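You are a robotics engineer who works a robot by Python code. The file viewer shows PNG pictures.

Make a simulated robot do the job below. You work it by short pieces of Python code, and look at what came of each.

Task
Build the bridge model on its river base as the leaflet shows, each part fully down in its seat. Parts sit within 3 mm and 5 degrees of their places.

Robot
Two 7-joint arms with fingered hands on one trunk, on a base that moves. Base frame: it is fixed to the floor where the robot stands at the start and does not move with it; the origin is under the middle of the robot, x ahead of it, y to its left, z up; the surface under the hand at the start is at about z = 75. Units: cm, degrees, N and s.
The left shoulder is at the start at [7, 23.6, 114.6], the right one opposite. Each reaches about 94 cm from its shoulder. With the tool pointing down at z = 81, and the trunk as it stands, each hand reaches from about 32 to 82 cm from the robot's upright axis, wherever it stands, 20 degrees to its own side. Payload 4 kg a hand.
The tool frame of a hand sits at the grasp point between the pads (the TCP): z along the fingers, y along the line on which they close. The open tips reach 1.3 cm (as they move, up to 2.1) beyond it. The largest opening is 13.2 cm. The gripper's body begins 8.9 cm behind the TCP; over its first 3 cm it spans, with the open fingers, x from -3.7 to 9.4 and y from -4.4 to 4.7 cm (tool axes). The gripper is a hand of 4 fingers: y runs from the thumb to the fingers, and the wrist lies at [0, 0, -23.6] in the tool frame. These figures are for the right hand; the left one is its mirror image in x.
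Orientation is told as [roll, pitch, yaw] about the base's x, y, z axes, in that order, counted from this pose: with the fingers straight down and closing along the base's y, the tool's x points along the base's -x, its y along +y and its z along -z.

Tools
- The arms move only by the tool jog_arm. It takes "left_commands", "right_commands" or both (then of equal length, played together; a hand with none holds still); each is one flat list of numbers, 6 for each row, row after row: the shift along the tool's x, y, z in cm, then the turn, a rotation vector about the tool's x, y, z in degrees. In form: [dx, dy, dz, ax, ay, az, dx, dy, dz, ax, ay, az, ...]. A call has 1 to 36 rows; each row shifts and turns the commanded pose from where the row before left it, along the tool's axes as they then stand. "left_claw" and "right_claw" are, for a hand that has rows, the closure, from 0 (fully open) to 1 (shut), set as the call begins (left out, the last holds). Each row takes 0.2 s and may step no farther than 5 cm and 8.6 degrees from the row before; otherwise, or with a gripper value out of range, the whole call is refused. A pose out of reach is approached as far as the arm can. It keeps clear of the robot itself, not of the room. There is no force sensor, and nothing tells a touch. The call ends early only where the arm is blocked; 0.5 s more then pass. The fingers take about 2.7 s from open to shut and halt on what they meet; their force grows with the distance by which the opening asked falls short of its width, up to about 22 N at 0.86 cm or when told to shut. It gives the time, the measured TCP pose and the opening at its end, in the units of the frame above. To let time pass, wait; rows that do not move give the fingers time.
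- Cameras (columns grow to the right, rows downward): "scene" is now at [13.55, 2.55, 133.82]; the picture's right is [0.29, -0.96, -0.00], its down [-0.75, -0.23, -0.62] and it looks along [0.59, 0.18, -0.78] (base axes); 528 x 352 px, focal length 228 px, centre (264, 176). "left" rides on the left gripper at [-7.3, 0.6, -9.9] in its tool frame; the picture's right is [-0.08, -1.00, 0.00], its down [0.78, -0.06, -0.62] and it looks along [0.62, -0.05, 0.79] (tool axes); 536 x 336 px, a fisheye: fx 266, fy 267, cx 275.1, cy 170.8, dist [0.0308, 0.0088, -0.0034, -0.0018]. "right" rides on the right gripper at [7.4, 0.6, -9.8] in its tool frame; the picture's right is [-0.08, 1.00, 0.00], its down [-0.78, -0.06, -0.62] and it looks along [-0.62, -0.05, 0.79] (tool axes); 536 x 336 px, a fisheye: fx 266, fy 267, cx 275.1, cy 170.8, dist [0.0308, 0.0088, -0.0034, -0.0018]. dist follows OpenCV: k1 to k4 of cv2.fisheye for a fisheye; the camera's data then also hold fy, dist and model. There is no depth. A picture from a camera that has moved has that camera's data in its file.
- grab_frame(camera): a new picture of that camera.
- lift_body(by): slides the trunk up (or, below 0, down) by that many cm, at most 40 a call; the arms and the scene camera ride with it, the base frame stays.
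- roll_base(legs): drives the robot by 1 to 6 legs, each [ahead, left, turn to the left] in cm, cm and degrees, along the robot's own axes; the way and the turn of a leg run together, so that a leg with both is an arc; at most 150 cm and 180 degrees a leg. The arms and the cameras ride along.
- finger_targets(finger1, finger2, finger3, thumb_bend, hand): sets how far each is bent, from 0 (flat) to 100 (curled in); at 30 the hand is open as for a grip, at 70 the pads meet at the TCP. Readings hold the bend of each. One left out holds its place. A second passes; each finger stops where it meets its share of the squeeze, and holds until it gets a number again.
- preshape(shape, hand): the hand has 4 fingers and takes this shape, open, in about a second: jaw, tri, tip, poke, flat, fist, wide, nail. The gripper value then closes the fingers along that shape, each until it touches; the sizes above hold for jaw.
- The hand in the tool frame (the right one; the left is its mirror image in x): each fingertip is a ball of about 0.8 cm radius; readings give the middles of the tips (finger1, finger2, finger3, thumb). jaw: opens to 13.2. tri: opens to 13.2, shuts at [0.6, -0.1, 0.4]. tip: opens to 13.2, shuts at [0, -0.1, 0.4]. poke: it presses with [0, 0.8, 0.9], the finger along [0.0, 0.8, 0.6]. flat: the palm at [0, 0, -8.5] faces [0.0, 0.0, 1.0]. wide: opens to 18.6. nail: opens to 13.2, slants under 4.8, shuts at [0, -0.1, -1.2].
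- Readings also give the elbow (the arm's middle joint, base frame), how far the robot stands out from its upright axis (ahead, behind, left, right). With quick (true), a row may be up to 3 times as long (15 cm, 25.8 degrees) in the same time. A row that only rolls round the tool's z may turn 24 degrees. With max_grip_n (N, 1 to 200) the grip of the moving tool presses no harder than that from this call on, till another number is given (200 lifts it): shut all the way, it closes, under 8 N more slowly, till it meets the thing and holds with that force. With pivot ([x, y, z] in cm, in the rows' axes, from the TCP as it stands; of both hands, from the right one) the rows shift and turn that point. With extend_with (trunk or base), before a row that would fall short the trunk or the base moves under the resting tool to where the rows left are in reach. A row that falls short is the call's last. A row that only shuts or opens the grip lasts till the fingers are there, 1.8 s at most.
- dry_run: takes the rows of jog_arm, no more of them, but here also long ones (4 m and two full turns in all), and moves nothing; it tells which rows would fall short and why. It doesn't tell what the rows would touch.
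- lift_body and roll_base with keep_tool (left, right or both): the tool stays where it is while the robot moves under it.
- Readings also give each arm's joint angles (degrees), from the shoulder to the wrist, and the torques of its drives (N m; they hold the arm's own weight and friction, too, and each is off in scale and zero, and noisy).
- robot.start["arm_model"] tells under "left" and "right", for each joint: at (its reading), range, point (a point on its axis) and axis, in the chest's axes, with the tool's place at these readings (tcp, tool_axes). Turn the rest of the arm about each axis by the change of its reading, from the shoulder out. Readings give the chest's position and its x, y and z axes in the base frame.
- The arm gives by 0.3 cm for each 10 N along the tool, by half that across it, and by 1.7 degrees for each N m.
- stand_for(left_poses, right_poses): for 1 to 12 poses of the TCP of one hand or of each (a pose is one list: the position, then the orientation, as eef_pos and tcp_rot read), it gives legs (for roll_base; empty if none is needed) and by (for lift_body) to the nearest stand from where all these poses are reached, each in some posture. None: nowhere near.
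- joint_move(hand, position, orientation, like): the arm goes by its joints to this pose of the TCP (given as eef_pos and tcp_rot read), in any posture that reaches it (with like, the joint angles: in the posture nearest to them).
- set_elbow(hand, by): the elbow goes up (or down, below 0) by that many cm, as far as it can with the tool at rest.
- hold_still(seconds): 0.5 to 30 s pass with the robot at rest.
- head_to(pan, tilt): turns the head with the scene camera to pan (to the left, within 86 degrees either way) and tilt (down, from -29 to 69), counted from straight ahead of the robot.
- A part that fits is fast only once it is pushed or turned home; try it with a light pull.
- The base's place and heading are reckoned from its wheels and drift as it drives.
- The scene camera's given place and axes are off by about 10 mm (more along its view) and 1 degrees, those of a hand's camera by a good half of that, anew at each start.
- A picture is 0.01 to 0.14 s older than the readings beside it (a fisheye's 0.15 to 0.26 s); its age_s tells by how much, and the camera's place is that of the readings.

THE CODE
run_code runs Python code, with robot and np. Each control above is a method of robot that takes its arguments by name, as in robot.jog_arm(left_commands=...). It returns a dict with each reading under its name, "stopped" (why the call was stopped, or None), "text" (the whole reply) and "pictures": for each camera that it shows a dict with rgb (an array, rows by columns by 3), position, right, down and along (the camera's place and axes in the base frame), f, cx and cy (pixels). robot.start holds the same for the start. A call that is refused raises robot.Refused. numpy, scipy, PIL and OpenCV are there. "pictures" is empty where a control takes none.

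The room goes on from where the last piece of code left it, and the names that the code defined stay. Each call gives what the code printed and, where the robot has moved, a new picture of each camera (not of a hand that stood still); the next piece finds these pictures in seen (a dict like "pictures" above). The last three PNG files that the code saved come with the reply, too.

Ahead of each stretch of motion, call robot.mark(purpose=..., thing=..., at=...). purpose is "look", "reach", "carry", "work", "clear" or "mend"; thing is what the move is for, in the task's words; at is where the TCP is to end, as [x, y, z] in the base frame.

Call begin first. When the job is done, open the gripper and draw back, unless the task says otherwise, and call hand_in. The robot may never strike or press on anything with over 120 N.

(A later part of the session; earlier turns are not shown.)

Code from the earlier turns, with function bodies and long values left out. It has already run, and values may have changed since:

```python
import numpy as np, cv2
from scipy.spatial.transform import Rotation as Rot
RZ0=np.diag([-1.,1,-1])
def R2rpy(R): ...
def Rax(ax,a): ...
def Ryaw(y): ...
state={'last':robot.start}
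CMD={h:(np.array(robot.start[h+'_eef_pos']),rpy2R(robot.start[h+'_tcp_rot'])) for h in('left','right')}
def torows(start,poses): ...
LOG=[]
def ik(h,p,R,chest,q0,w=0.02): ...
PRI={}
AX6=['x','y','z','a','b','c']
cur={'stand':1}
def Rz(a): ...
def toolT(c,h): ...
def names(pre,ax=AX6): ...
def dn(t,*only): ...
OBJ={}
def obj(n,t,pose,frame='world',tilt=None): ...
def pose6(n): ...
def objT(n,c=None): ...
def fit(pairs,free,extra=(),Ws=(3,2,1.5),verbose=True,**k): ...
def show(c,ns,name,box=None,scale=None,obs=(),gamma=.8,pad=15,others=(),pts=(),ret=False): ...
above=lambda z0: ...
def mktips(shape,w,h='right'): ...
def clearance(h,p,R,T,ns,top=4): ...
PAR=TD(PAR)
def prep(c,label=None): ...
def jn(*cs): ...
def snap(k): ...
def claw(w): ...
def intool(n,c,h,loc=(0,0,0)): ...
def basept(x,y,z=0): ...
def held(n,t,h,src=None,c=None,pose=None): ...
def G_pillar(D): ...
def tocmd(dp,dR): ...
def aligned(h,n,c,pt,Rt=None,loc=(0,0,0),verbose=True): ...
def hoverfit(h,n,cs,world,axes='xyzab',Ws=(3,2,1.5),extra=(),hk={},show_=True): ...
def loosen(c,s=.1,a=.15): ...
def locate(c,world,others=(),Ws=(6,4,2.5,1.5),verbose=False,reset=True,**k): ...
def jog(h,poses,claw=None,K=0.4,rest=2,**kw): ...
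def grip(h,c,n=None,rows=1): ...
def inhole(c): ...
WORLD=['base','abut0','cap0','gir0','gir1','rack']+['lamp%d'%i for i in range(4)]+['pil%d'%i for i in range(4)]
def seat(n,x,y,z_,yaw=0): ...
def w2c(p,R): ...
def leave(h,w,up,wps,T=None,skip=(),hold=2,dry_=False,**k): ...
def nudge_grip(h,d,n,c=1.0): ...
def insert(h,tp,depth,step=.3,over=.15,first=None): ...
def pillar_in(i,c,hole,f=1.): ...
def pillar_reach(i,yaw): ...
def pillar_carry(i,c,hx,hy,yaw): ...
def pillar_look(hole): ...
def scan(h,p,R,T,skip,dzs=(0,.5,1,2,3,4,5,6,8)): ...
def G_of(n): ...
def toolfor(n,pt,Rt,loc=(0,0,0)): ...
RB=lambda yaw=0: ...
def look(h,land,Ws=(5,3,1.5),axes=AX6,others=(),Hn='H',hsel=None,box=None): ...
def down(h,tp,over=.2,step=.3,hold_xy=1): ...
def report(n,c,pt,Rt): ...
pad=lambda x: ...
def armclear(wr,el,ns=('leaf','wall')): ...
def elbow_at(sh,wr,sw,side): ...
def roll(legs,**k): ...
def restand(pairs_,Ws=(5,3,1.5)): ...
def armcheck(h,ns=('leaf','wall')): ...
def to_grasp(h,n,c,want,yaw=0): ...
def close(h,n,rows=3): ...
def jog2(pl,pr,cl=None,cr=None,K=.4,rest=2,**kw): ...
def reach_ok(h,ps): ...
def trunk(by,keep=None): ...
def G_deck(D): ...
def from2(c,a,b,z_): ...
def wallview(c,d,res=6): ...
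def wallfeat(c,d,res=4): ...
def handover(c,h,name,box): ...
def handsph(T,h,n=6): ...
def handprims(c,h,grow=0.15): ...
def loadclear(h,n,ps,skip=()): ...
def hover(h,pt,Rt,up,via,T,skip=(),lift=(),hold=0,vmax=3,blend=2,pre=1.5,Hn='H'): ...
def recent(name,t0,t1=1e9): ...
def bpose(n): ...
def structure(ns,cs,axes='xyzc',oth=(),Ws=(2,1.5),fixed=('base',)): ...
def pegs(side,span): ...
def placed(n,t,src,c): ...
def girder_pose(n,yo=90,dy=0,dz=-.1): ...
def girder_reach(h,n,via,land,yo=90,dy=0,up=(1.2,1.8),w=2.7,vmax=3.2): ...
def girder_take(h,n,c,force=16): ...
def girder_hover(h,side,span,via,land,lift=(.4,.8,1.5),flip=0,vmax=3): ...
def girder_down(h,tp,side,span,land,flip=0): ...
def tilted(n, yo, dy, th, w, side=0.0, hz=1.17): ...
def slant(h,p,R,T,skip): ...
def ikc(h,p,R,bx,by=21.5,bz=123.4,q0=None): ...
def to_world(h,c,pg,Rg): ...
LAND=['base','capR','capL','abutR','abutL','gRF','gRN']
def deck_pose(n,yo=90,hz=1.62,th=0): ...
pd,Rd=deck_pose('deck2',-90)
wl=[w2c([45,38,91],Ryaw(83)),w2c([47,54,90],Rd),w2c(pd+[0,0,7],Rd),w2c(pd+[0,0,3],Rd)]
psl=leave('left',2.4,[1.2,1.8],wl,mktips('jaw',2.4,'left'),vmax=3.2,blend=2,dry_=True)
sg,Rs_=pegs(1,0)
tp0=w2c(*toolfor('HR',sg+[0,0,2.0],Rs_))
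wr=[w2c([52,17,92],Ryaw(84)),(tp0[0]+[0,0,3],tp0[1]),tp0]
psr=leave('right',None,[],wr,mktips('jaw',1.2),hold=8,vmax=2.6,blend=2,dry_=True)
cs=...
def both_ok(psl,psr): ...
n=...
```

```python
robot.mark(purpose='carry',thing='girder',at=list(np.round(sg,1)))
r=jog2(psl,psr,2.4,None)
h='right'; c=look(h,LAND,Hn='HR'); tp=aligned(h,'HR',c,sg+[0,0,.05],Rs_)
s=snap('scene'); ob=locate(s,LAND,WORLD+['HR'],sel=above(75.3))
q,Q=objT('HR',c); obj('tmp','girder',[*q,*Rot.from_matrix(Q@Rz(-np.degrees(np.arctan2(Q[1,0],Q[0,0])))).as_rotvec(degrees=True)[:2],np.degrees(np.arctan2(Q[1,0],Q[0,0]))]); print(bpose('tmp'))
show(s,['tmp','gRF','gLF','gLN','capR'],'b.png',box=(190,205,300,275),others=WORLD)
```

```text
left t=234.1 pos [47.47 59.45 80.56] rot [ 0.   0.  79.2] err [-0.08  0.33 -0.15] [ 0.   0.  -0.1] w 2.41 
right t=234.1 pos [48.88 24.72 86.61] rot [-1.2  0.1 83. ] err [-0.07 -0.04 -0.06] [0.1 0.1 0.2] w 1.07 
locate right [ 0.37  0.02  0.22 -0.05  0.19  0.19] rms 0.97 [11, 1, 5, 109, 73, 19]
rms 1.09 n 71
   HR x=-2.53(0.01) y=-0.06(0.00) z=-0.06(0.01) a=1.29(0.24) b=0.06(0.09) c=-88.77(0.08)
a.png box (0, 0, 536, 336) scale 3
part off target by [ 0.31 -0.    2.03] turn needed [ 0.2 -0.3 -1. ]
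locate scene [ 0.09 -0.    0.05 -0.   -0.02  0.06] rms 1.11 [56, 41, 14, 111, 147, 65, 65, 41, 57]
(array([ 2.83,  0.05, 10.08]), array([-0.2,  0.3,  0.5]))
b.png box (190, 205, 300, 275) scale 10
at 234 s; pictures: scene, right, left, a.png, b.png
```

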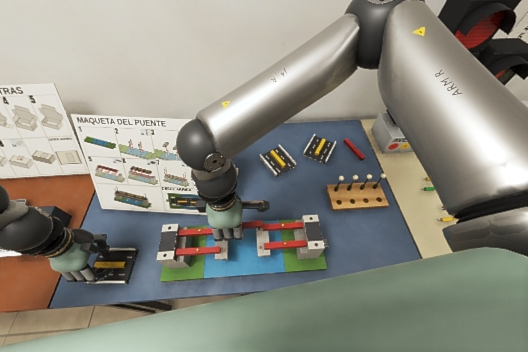

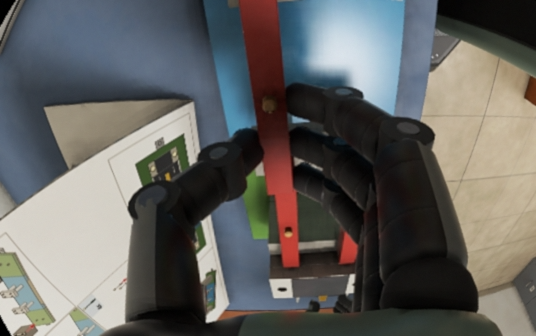

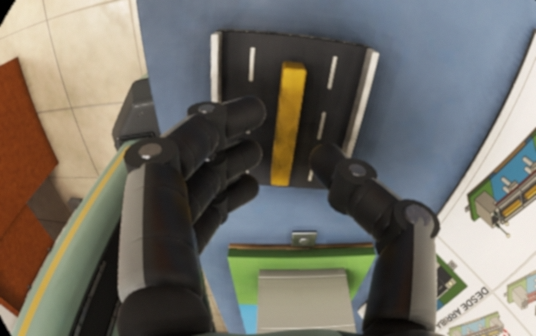

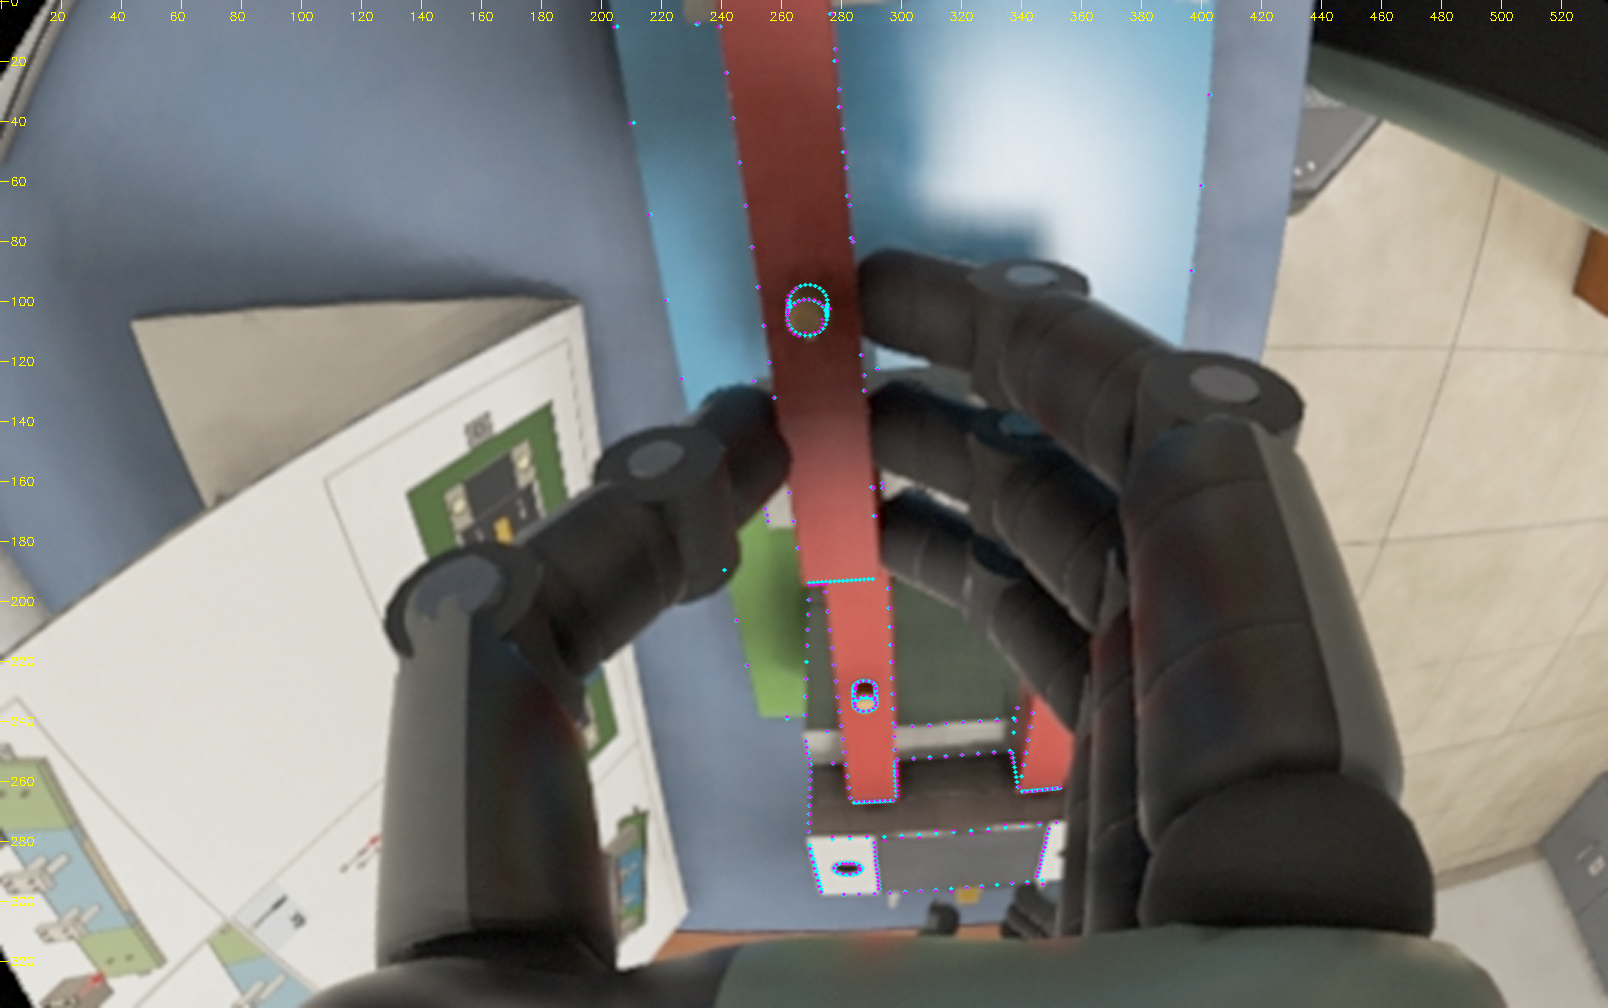

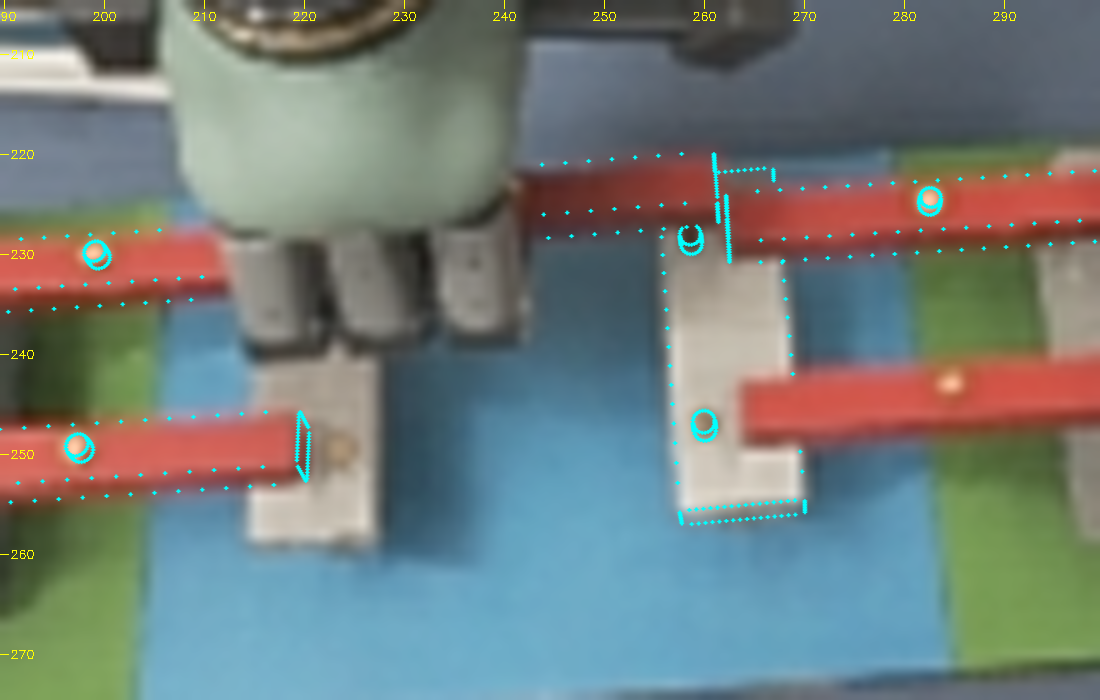

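```python
pics=[x for x in cs if x['name']!='right' or x['t']>210]+[c,s]
prs=[]
for x in pics:
    loosen(x,.15,.2)
    oth=[]
    if x['t']<228: oth=['HR'] + (['HL'] if x['t']>215 else [])
    else: oth=['tmp']
    if x['t']<210: oth=[]
    for n in ['base','capR','capL','abutR','abutL','gRF','gRN','gLF']+(['gLN'] if x['t']>230 else []):
        prs.append((n,x,[w_ for w_ in WORLD if w_!='gLN' or x['t']>227]+oth,dict(sel=above(75.3))))
for n in ('capR',):
    for a in 'ab': PRI[n+'.'+a]=(0,.7)
for a in 'ab': PRI['tmp.'+a]=(PAR['tmp.'+a],.3)
prs+=[('tmp',c,WORLD),('tmp',s,WORLD)]
free=names('capR')+[k for n in ('capL','abutR','abutL','gRF','gRN','gLF','gLN') for k in names(n,'xyzc')]+names('tmp')+jn(*pics)
ob=fit(prs,free,Ws=(2,1.5),verbose=False)
for n in ('capR','capL','gRF','gRN','gLF','gLN','abutR','abutL','tmp'): print(n,*bpose(n))
print(pose6(c['jit']).round(2)); print(intool('tmp',c,'right'))
sg,Rs_=pegs(1,0)
```

```text
capR [ 0.04 -5.44  6.4 ] [-0.4 -0.1  0.7]
capL [0.04 5.49 6.41] [0. 0. 1.]
gRF [  2.52 -10.97   7.97] [ 0.   0.  -0.5]
gRN [ -2.45 -11.02   7.97] [ 0.   0.  -0.3]
gLF [ 2.56 10.98  8.02] [ 0.   0.  -0.3]
gLN [-2.46 11.09  7.98] [ 0.   0.  -0.7]
abutR [ -0.   -17.73   9.1 ] [ 0.  0. -0.]
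abutL [ 0.06 17.7   9.13] [   0.     0.  -179.5]
tmp [ 2.74 -0.   10.19] [-0.1 -0.   0.3]
[ 0.25  0.03  0.17  0.09  0.   -0.  ]
(array([-2.6 , -0.05,  0.08]), array([ -0.1,   1.1, -88.8]))
peg distance 9.34 mid [2.54 0.06 8.  ] yaw -0.14
at 234 s; pictures: none, as the robot has not moved
```

```python
held('HR','girder','right','tmp',c)
for a,sgm in zip(AX6,(.2,.3,.05,2,.3,2)): PRI['HR.'+a]=(PAR['HR.'+a],sgm)
sg=basept(2.54,.03,8.02); tp=aligned(h,'HR',c,sg,RB(-.15))
c=girder_down(h,tp,1,0,LAND); print(np.round(tp[0],2), state['last']['right_joint torques'])
s=snap('scene'); ob=locate(s,LAND,WORLD+['HR'],sel=above(75.3)); seat('tmp',2.54,.03,8.0,-.15)
show(s,['tmp'],'b.png',box=(190,205,300,275),others=WORLD)
```

```text
part off target by [ 0.19 -0.05  2.17] turn needed [ 0.1  0.  -0.4]
right t=236.8 pos [48.6  24.72 84.61] rot [-1.2 -0.1 82.6] err [-0.15 -0.08  0.33] [0.1 0.  0.1] w 1.12 
locate right [ 0.26  0.04 -0.02  0.14 -0.02 -0.05] rms 0.95 [14, 3, 11, 76, 107, 27]
rms 1.08 n 88
   HR x=-2.59(0.02) y=-0.08(0.00) z=0.13(0.03) a=1.16(0.26) b=0.30(0.17) c=-89.02(0.08)
a.png box (0, 0, 536, 336) scale 3
OFF (base axes) [ 0.02  0.02 -0.03] angles [-0.1  0.  -0.4]
[48.75 24.8  84.48] [16.41, 0.36, 6.45, 1.85, -0.23, 0.08, 0.26]
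locate scene [ 0.03 -0.    0.09 -0.   -0.06  0.09] rms 1.08 [53, 33, 12, 122, 148, 66, 68, 41, 55]
b.png box (190, 205, 300, 275) scale 10
at 237 s; pictures: scene, right, a.png, b.png
```

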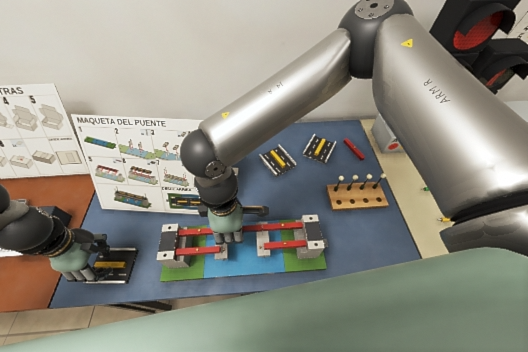

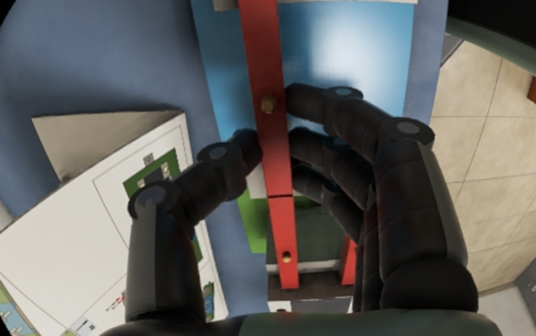

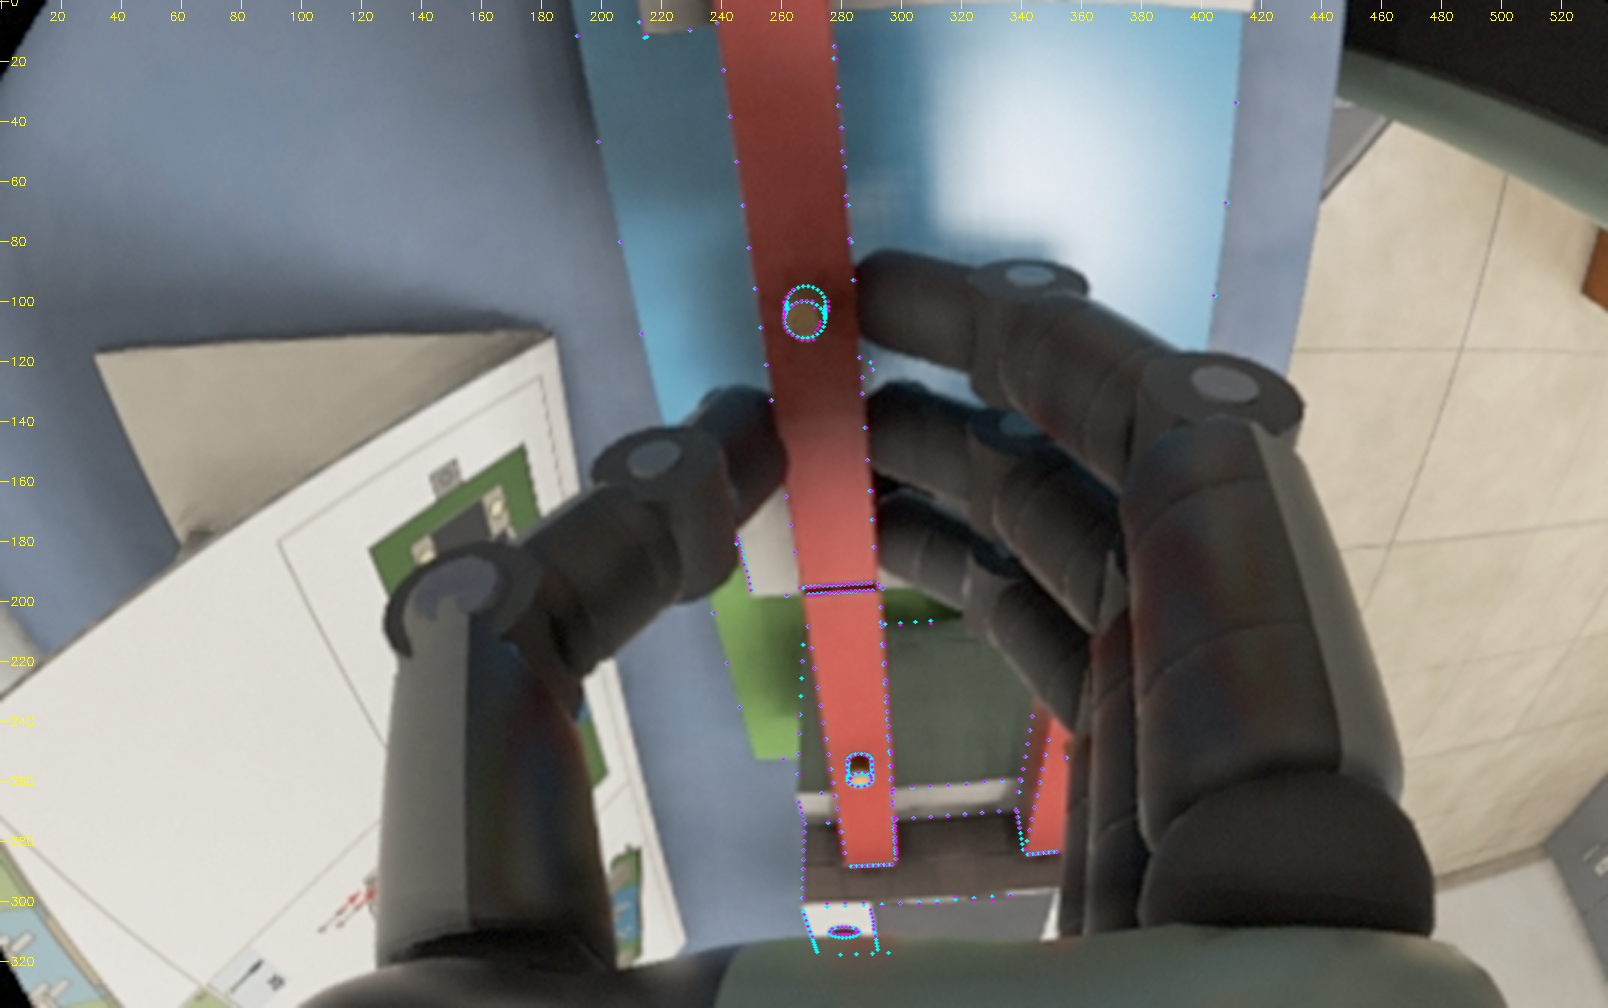

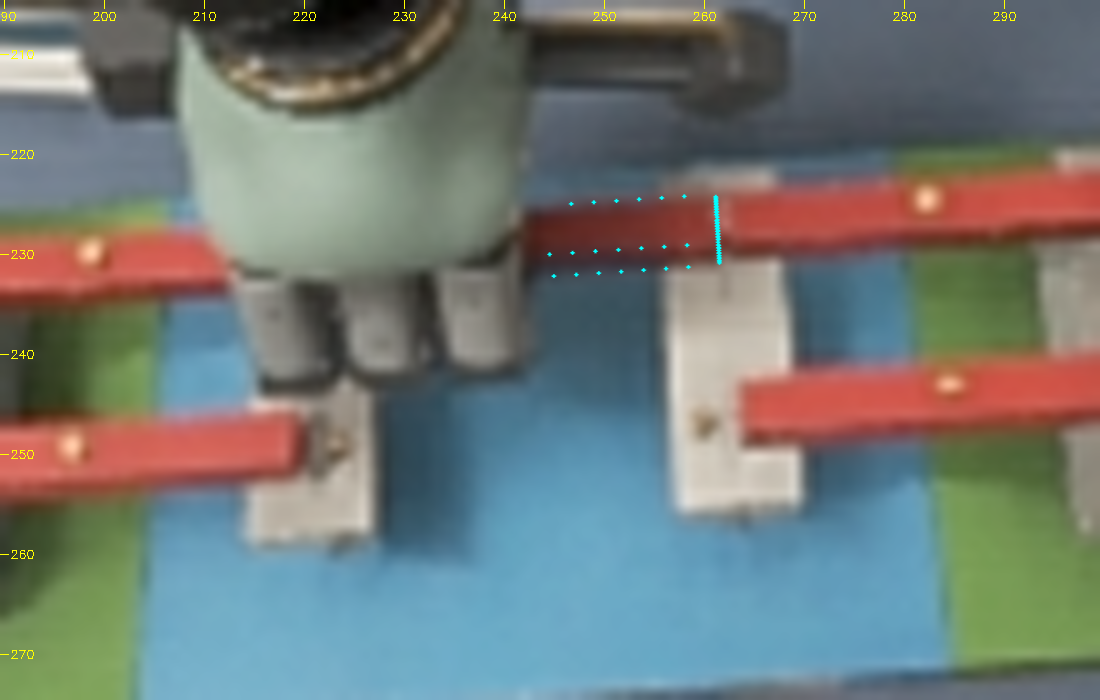

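```python
OBJ['gMF']=('girder','world'); seat('gMF',2.53,.02,8.0,-.3); WORLD.append('gMF'); LAND.append('gMF')
p,R=toolT(c,'right')
for w in (1.2,1.9,2.3): print(w,clearance('right',p,R,mktips('jaw',w),WORLD))
pg,Rg=girder_pose('gir2',90,0,dz=0.0)
via=[w2c([52,18,91],Ryaw(80)),w2c([66,-8,90],Ryaw(45)),w2c(pg+[-.5,1,9],Ryaw(19))]
ps=leave(h,2.3,[1.2,1.8],via+[w2c(pg+[0,0,4],Rg),w2c(pg,Rg)],mktips('jaw',2.3),vmax=3.4,blend=2,dry_=True); print(reach_ok(h,ps))
q=np.array(state['last']['right_joint angles'])
for pp,RR in ps[::3]+[ps[-1]]:
    q,e,pts=ik('right',pp,RR,np.array(state['last']['chest position']),q); print(np.round(q),np.round(pts[3]),armclear(pp-RR[:,2]*23.6,pts[3],('tl','leaf')))
```

```text
1.2 [('gMF', -0.15), ('gLF', 0.1), ('capL', 0.18), ('gLN', 0.83)]
1.9 [('capL', 0.17), ('gMF', 0.2), ('gLF', 0.37), ('gLN', 0.6)]
2.3 [('capL', 0.17), ('gMF', 0.4), ('gLN', 0.49), ('gLF', 0.54)]
25 rows; clearance [('gir2', (0.36, 24)), ('gMF', (1.63, 3)), ('gLF', (1.74, 3)), ('deck0', (2.14, 24)), ('gLN', (2.44, 3))]
True
[  98.    2. -113.  114.  -67.   -3.   27.] [ 55.  -0. 127.] {'tl': 31.4, 'leaf': 17.8}
[ 101.    3. -110.  116.  -69.    1.   29.] [ 54.  -1. 129.] {'tl': 31.1, 'leaf': 19.3}
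[ 105.   16. -110.  120.  -70.    5.   22.] [ 53.  -9. 132.] {'tl': 24.7, 'leaf': 17.7}
[ 107.   30. -114.  118.  -70.    6.   18.] [ 50. -17. 131.] {'tl': 20.4, 'leaf': 17.4}
[ 108.   41. -118.  111.  -70.    7.   12.] [ 47. -22. 131.] {'tl': 20.0, 'leaf': 21.1}
[ 108.   46. -121.   98.  -70.   10.    6.] [ 45. -25. 130.] {'tl': 17.2, 'leaf': 27.5}
[ 103.   45. -124.   78.  -68.   14.    3.] [ 46. -25. 128.] {'tl': 10.9, 'leaf': 34.3}
[  95.   38. -127.   54.  -64.   23.    2.] [ 49. -21. 124.] {'tl': 5.7, 'leaf': 40.1}
[  86.   34. -128.   44.  -57.   25.    3.] [ 50. -19. 119.] {'tl': 5.2, 'leaf': 39.8}
[  86.   34. -128.   44.  -57.   25.    3.] [ 50. -19. 119.] {'tl': 5.2, 'leaf': 39.8}
at 237 s; pictures: scene
```

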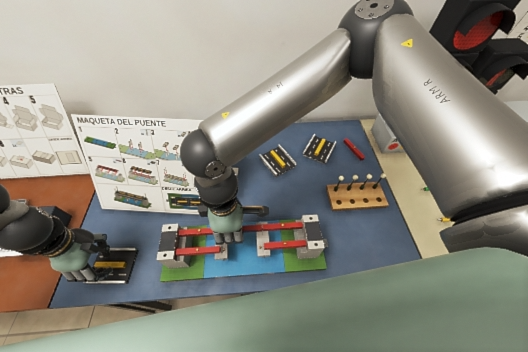

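```python
def run(h,ps,w=None,**k):
    cl=None if w is None else claw(w)
    while len(ps)>34: jog(h,ps[:28],cl,K=0,rest=0,**k); ps=ps[28:]
    return jog(h,ps,cl,**k)
def eased(h,ps,dz,hold=2):
    return [(p+[0,0,dz],R) if i<hold else (p,R) for i,(p,R) in enumerate(ps)]
robot.mark(purpose='reach',thing='girder',at=list(np.round(pg,1)))
pg,Rg=girder_pose('gir2',90,0,dz=0.08)
ps=leave(h,2.5,[1.4,1.8],via+[w2c(pg+[0,0,4],Rg),w2c(pg,Rg)],mktips('jaw',2.5),vmax=3.4,blend=2,dry_=True)
r=run(h,eased(h,ps,.33),2.5)
c=snap(h); ob=locate(c,['gir2','deck0'],WORLD,sel=above(75.2)); print(intool('gir2',c,h)); armcheck(h,('tl',))
show(c,['gir2'],'a.png',obs=ob,gamma=.7,others=WORLD,box=(170,0,400,250))
```

```text
25 rows; clearance [('gir2', (0.46, 24)), ('gMF', (1.83, 3)), ('gLF', (1.96, 3)), ('deck0', (2.13, 24)), ('gLN', (2.53, 3))]
right t=242.9 pos [ 76.04 -23.92  76.5 ] rot [-0.1 -0.3 15.8] err [-0.12 -0.17  0.09] [-0.  -0.3 -0. ] w 2.53 
locate right [ 0.32 -0.05 -0.03  0.09  0.28  0.38] rms 1.29 [111, 94]
(array([-0.07,  0.01, -0.08]), array([  0. ,  -0. , -90.4]))
elbow [ 49.  -20.6 120. ] wrist [ 75.7 -23.9 100.1] {'tl': 5.0} [85.9, 36.7, -124.3, 46.9, -58.8, 21.4, 1.7]
a.png box (170, 0, 400, 250) scale 4
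at 243 s; pictures: scene, right, a.png
```

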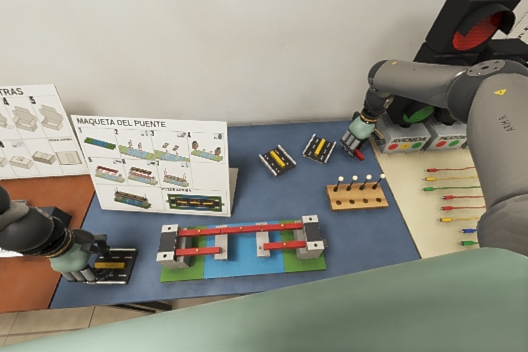

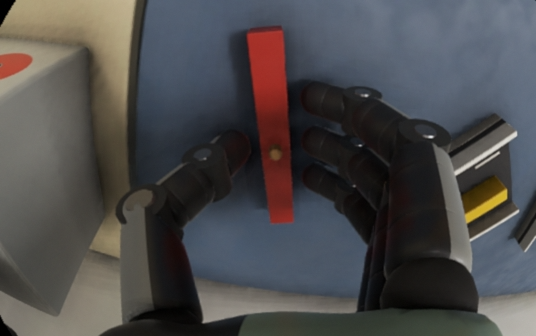

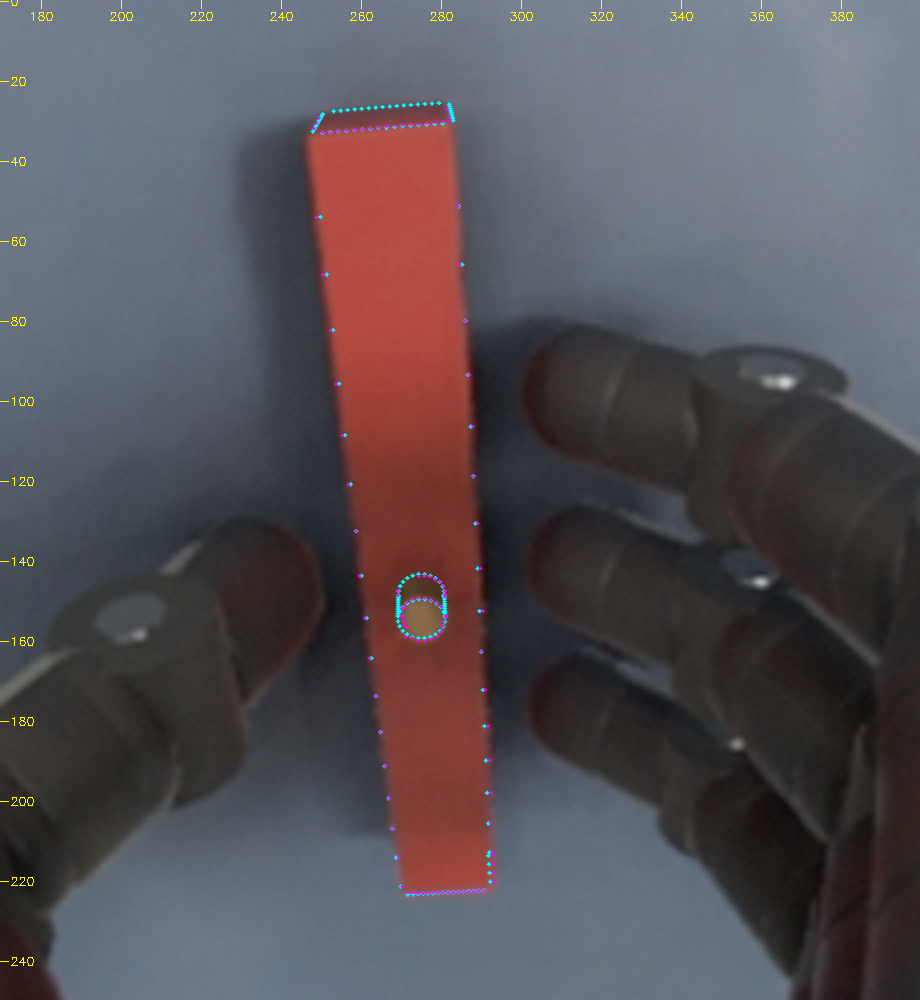

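```python
Hn=girder_take(h,'gir2',c)
def shift_stand(dx=0,dy=0):
    k=cur['stand']; PAR['st%d.x'%k]+=dx; PAR['st%d.y'%k]+=dy
    for x in LOG:
        if x.get('stand')==k and 'jit' in x: PAR[x['jit']+'.x']-=dx; PAR[x['jit']+'.y']-=dy
shift_stand(.2,.03)
via=[w2c([74.5,-21,86],Ryaw(20)),w2c([64,-6,91],Ryaw(48)),w2c([46,18,91.5],Ryaw(82))]
c,tp=girder_hover(h,-1,0,via,LAND,lift=(.5,1,1.8),flip=0,vmax=3.4)
s=snap('scene'); ob=locate(s,LAND,WORLD+['HR'],sel=above(75.3)); show(s,['HR','gRN','gLN','gMF'],'b.png',box=(190,205,300,275),others=WORLD)
```

```text
right t=244.5 pos [ 76.04 -23.9   76.5 ] rot [ 0.  -0.3 15.8] err [-0.07 -0.08  0.05] [ 0.1 -0.2 -0. ] w 1.06 
   tips [[2.34, 1.34, 0.55], [-0.03, 1.27, 0.5], [-2.24, 1.21, 0.56], [-0.01, -1.28, 0.35]]
rms 0.70 n 122
   HR x=-0.03(0.00) y=0.05(0.00) z=-0.02(0.01) a=-4.03(0.33) b=0.17(0.10) c=-91.52(0.05)
peg distance 9.32 mid [-2.46 -0.01  8.  ] yaw -0.14
24 rows; clearance [('gMF', (1.85, 23)), ('capR', (2.61, 23)), ('capL', (2.66, 23)), ('gRN', (2.92, 23)), ('gLN', (3.03, 23))]
load clearance [('gRN', (0.44, 19)), ('gLN', (0.49, 19)), ('capL', (1.29, 19)), ('capR', (1.3, 19))]
right t=250.4 pos [43.61 22.7  86.69] rot [ 4.   0.  84.9] err [ 0.09 -0.01  0.09] [-0.2 -0.  -0.4] w 0.97 
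[100.0, 5.7, -109.9, 124.3, -66.8, 1.0, 31.6]
locate right [-0.15  0.05 -0.03  0.19 -0.15  0.03] rms 1.14 [16, 36, 9, 136, 23, 18, 80, 78, 90]
rms 0.72 n 98
   HR x=-0.01(0.01) y=0.02(0.00) z=-0.01(0.01) a=-3.14(0.41) b=-0.33(0.17) c=-91.11(0.06)
a.png box (0, 0, 536, 336) scale 3
part off target by [0.02 0.11 2.01] turn needed [-0.6 -0.6 -0.1]
locate scene [-0.06 -0.03  0.13 -0.02  0.05  0.12] rms 1.11 [49, 23, 7, 114, 152, 29, 67, 36, 55, 8]
b.png box (190, 205, 300, 275) scale 10
at 250 s; pictures: scene, right, a.png, b.png
```

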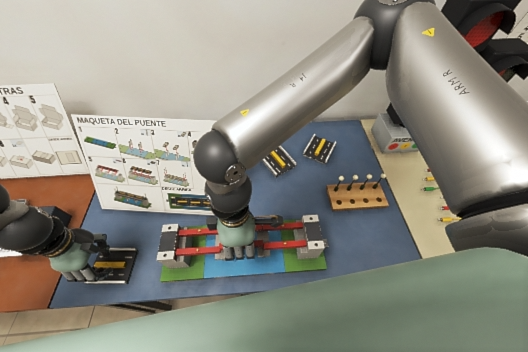

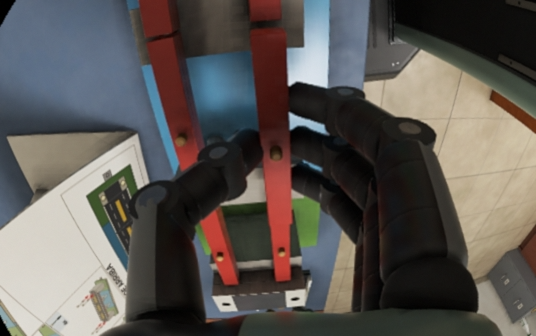

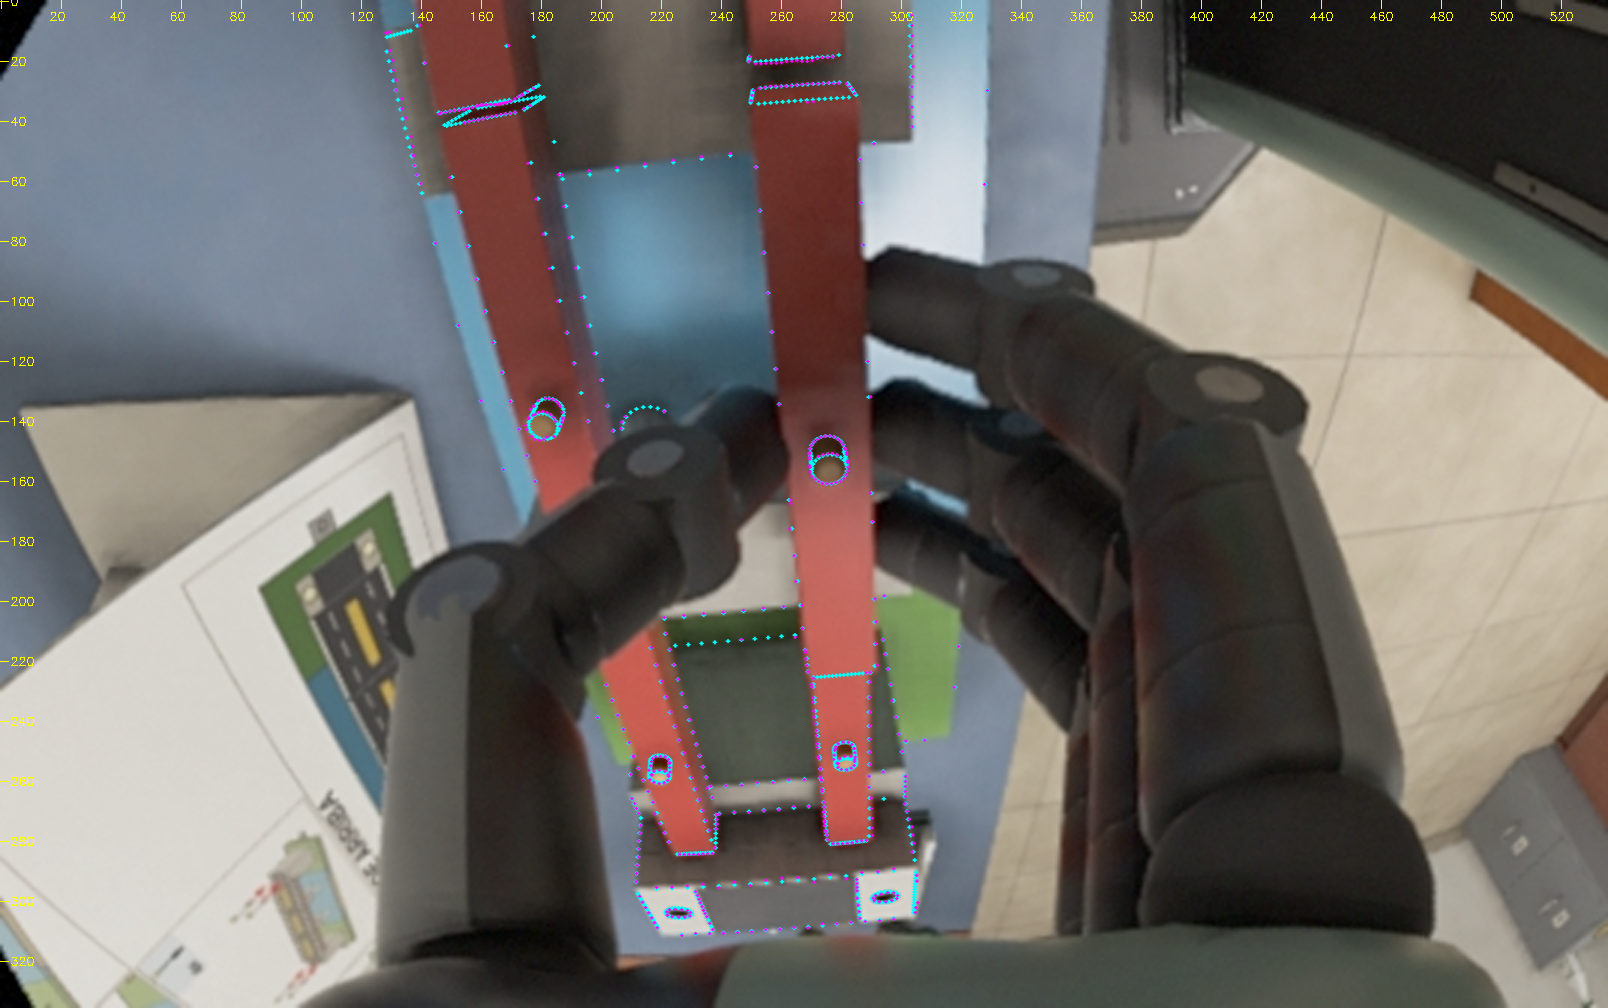

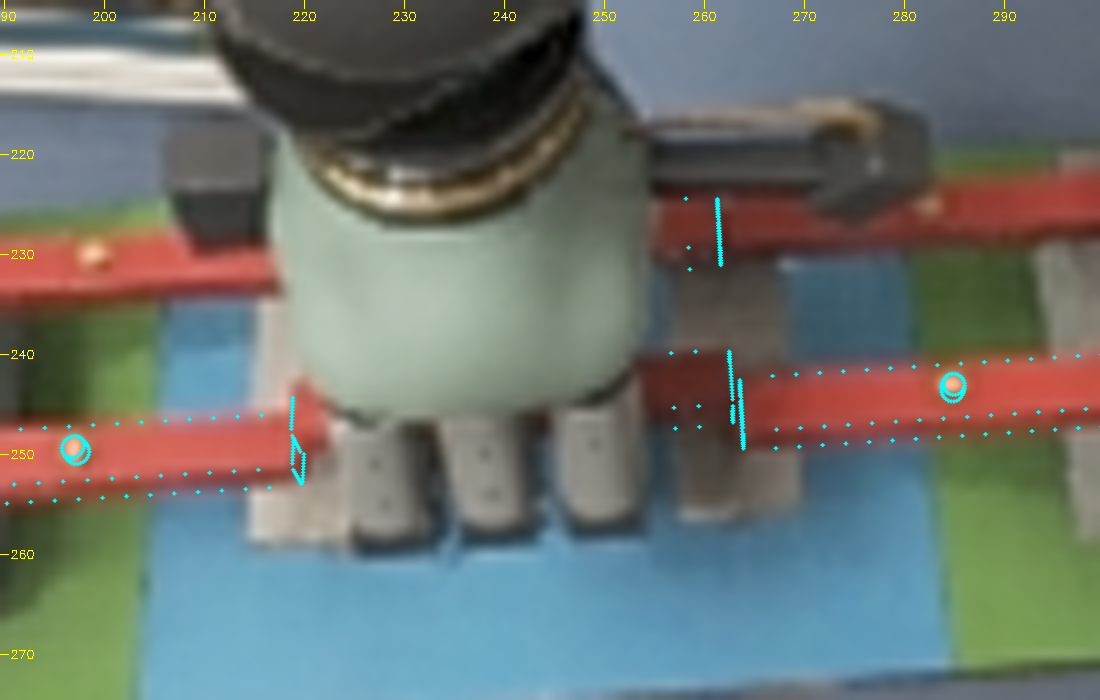

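```python
PAR['HR.b']=.05; PAR['HR.x']=-.02; PAR['HR.z']=-.02
tp=aligned(h,'HR',c,basept(-2.46,0.0,8.02),RB(-.15))
c=girder_down(h,tp,-1,0,LAND); print(np.round(tp[0],2), state['last']['right_joint torques'])
```

```text
part off target by [0.02 0.08 2.04] turn needed [-0.2 -0.7 -0.2]
right t=253.0 pos [43.52 22.72 84.64] rot [ 3.4 -0.2 85. ] err [-0.02  0.1   0.24] [0.2 0.  0. ] w 0.97 
locate right [ 0.02 -0.18  0.01 -0.01  0.   -0.19] rms 1.37 [9, 33, 21, 67, 27, 18, 98, 111, 65]
rms 0.91 n 123
   HR x=0.01(0.01) y=0.05(0.00) z=0.01(0.01) a=-5.41(0.23) b=-0.13(0.13) c=-91.51(0.05)
a.png box (0, 0, 536, 336) scale 3
OFF (base axes) [ 0.1  -0.06 -0.04] angles [ 0.3 -2.  -0.5]
[43.54 22.62 84.6 ] [17.08, 0.56, 6.51, 1.21, -0.52, -0.11, 0.29]
at 253 s; pictures: scene, right, a.png
```

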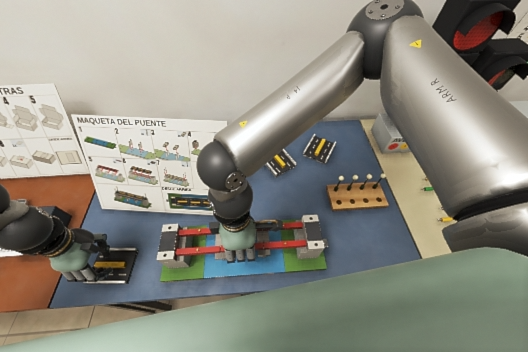

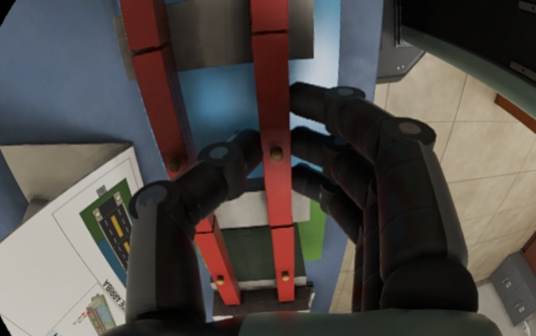

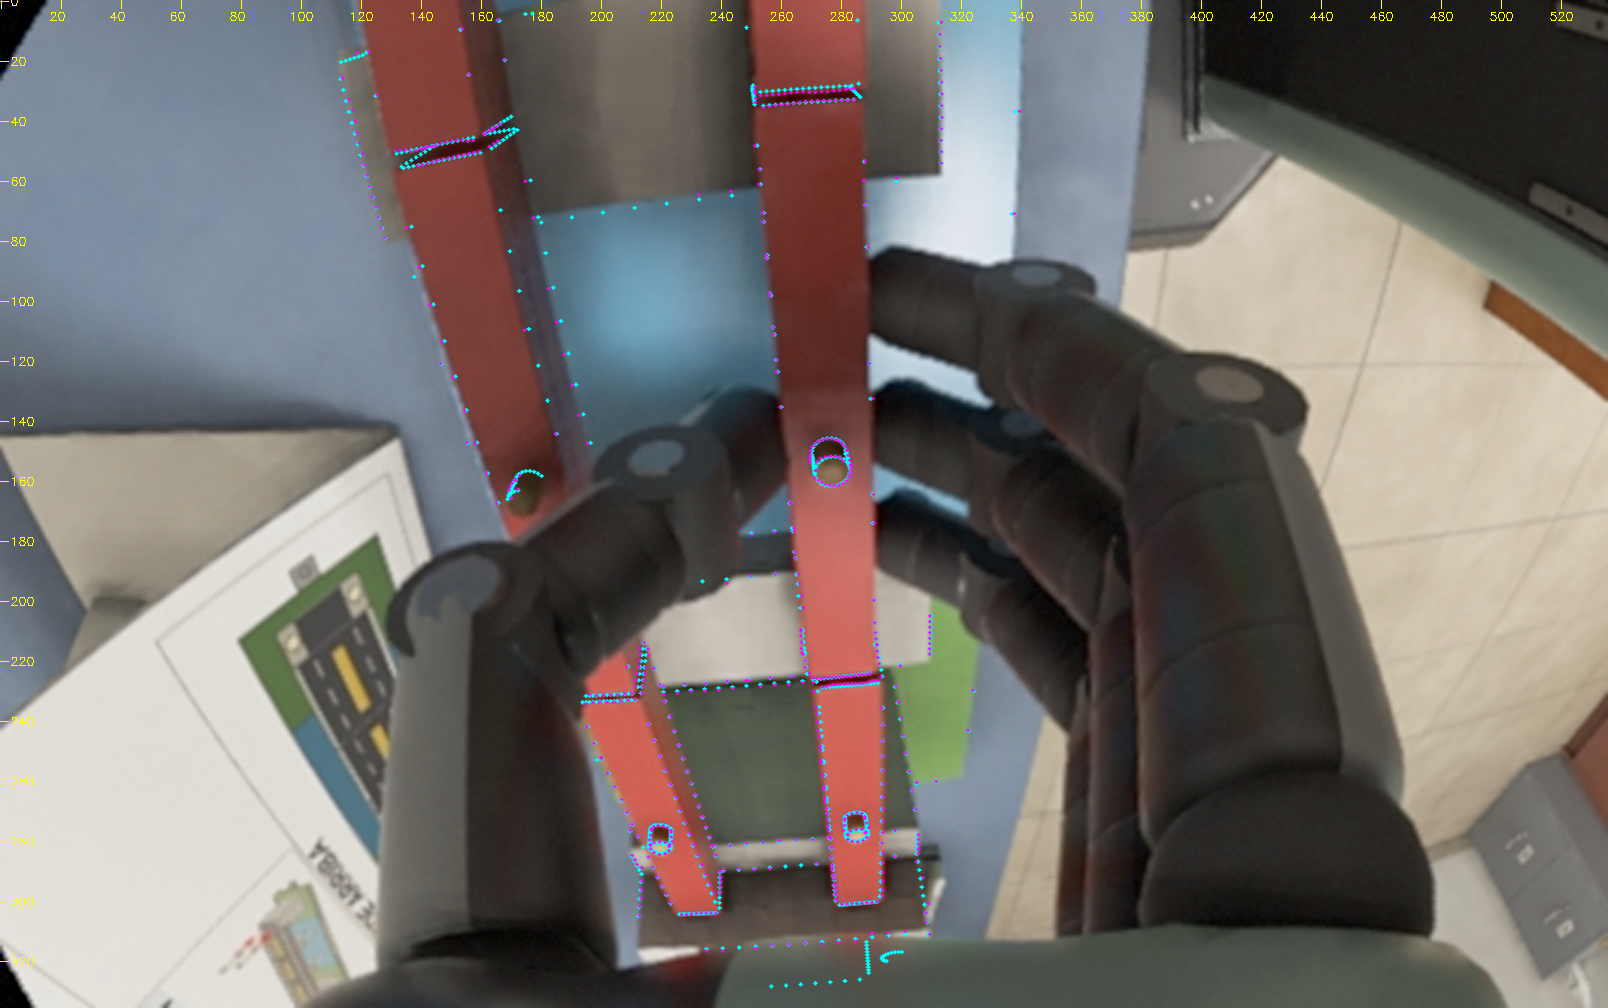

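```python
OBJ['gMN']=('girder','world'); seat('gMN',-2.44,0.0,8.0,-.3); WORLD.append('gMN'); LAND.append('gMN')
cl=snap('left'); ob=locate(cl,['deck2','base','abutL'],WORLD,sel=above(75.2))
def lastpic(name,t):
    xs=[x for x in LOG if x['name']==name and abs(x['t']-t)<.06]; js=[x for x in xs if 'jit' in x]
    return prep((js or xs)[-1]) if js else None
def getpic(name,t,stand):
    x=lastpic(name,t)
    if x is None:
        x=[x for x in LOG if x['name']==name and abs(x['t']-t)<.06][-1]; x['stand']=stand; prep(x)
    return x
P0=[getpic('right',189.7,5),getpic('right',207.4,5),getpic('right',212.4,6),getpic('right',214.4,6),getpic('right',242.9,7)]; P1=[getpic('right',222.3,7),getpic('right',207.4,5)]
for x in P0+P1+[cl]: loosen(x,.15,.2)
print({k:PRI.get(k) for k in dn('deck')})
prs=[('deck0',x,[],dict(sel=above(75.2))) for x in P0]+[('deck1',x,['HR'] if x['t']>220 else [],dict(sel=above(75.2))) for x in P1]+[('deck2',cl,[],dict(sel=above(75.2))),('base',cl,WORLD,dict(sel=above(75.3))),('abutL',cl,WORLD)]
prs+=[('gir3',x,[],dict(sel=above(75.2))) for x in P0[1:4]]+[('gir2',x,[],dict(sel=above(75.2))) for x in (P0[0],P0[4])]+[('gir1',P0[0],[],dict(sel=above(75.2))),('rack',P0[1],WORLD,dict(sel=above(75.2))),('base',P0[1],WORLD,dict(sel=above(75.3))),('abutR',P1[0],WORLD),('base',P1[0],WORLD,dict(sel=above(75.3)))]
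free=dn('deck')+[k for n in('deck0','deck1','deck2') for k in names(n,'xyzc')]+names('gir3','xyc')+names('gir2','xyc')+jn(*(P0+P1[:1]+[cl]))
ob=fit(prs,free,Ws=(3,2,1.5))
show(cl,['deck2'],'a.png',obs=ob,gamma=.6); show(P0[1],['deck0'],'b.png',obs=ob,gamma=.6); show(P0[0],['deck0'],'c.png',obs=ob,gamma=.6)
```

```text
locate left [-0.07 -0.08  0.2   0.12  0.16  0.1 ] rms 1.53 [143, 28, 55]
Traceback (most recent call last):
  File "code131", line 11, in <module>
    P0=[getpic('right',189.7,5),getpic('right',207.4,5),getpic('right',212.4,6),getpic('right',214.4,6),getpic('right',242.9,7)]; P1=[getpic('right',222.3,7),getpic('right',207.4,5)]
                                ~~~~~~^^^^^^^^^^^^^^^^^
  File "code131", line 9, in getpic
    x=[x for x in LOG if x['name']==name and abs(x['t']-t)<.06][-1]; x['stand']=stand; prep(x)
      ~~~~~~~~~~~~~~~~~~~~~~~~~~~~~~~~~~~~~~~~~~~~~~~~~~~~~~~~~^^^^
IndexError: list index out of range
at 253 s; pictures: none, as the robot has not moved
```

```python
print(sorted({(x['name'],x['t'],'jit' in x,x.get('stand')) for x in LOG if x['t']>184},key=lambda a:a[1]))
```

```text
[('right', 189.7, True, 5), ('right', 191.4, True, 5), ('scene', 192.1, True, 5), ('right', 192.1, True, 5), ('right', 193.4, True, 5), ('right', 199.3, True, 5), ('right', 201.2, True, 5), ('scene', 207.4, True, 5), ('scene', 209.7, True, 6), ('right', 209.7, True, 6), ('left', 209.7, True, 6), ('right', 212.4, True, 6), ('left', 212.4, True, 6), ('right', 214.4, True, 6), ('left', 214.4, True, 6), ('right', 216.1, True, 6), ('left', 216.1, True, 6), ('right', 222.3, True, 7), ('left', 222.3, True, 7), ('scene', 222.3, True, 7), ('left', 225.7, True, 7), ('left', 227.6, True, 7), ('scene', 234.1, True, 7), ('right', 234.1, True, 7), ('scene', 236.8, True, 7), ('right',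 236.8, True, 7), ('right', 242.9, True, 7), ('right', 244.5, True, 7), ('scene', 250.4, True, 7), ('right', 250.4, True, 7), ('right', 253.0, True, 7), ('left', 253.0, True, 7)]
at 253 s; pictures: none, as the robot has not moved
```

```python
P0=[lastpic('right',t) for t in (189.7,191.4,209.7,212.4,214.4,242.9)]; P1=[lastpic('right',222.3)]
for x in P0+P1+[cl]: loosen(x,.15,.2)
print({k:PRI.get(k) for k in dn('deck')})
prs=[('deck0',x,[],dict(sel=above(75.2))) for x in P0]+[('deck1',P1[0],['HR'],dict(sel=above(75.2))),('deck1',P0[3],[],dict(sel=above(75.2))),('deck1',P0[4],[],dict(sel=above(75.2))),('deck2',cl,[],dict(sel=above(75.2))),('base',cl,WORLD,dict(sel=above(75.3))),('abutL',cl,WORLD)]
prs+=[('gir3',x,[],dict(sel=above(75.2))) for x in P0[:5]]+[('gir2',x,[],dict(sel=above(75.2))) for x in (P0[0],P0[5])]+[('gir1',x,[],dict(sel=above(75.2))) for x in P0[:2]]+[('abutR',P1[0],WORLD),('base',P1[0],WORLD,dict(sel=above(75.3)))]
free=dn('deck')+[k for n in('deck0','deck1','deck2') for k in names(n,'xyzc')]+names('gir3','xyc')+names('gir2','xyc')+jn(*(P0+P1+[cl]))
ob=fit(prs,free,Ws=(3,2,1.5))
show(cl,['deck2'],'a.png',obs=ob,gamma=.6); show(P0[3],['deck0'],'b.png',obs=ob,gamma=.6); show(P0[0],['deck0'],'c.png',obs=ob,gamma=.6)
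```

```text
{'D_deck.W': (9.0, 0.4), 'D_deck.L': (10.8, 0.4), 'D_deck.H': (1.1, 0.3), 'D_deck.dw': (1.2, 0.3), 'D_deck.dl': (7.8, 0.6), 'D_deck.dh': (1.5, 0.5), 'D_deck.kw': (0.5, 0.2), 'D_deck.kh': (1.3, 0.4)}
rms 0.90 n 2214
   D_deck W=9.03(0.01) L=10.84(0.01) H=1.10(0.30) dw=1.18(0.00) dl=7.96(0.01) dh=1.47(0.01) kw=0.39(0.00) kh=1.00(0.00)
   deck0 x=78.43(0.02) y=-11.00(0.01) z=75.95(0.01) c=50.47(0.05)
   deck1 x=75.73(0.02) y=6.14(0.02) z=75.97(0.02) c=-247.39(0.07)
   deck2 x=47.63(0.04) y=59.30(0.03) z=76.14(0.03) c=-190.79(0.13)
   gir3 x=88.92(0.02) y=-9.53(0.02) c=-13.91(0.07)
   gir2 x=75.95(0.02) y=-23.92(0.01) c=-74.09(0.08)
a.png box (195, 13, 392, 212) scale 5
b.png box (304, 0, 536, 141) scale 6
c.png box (17, 119, 161, 274) scale 6
at 253 s; pictures: a.png, b.png, c.png
```

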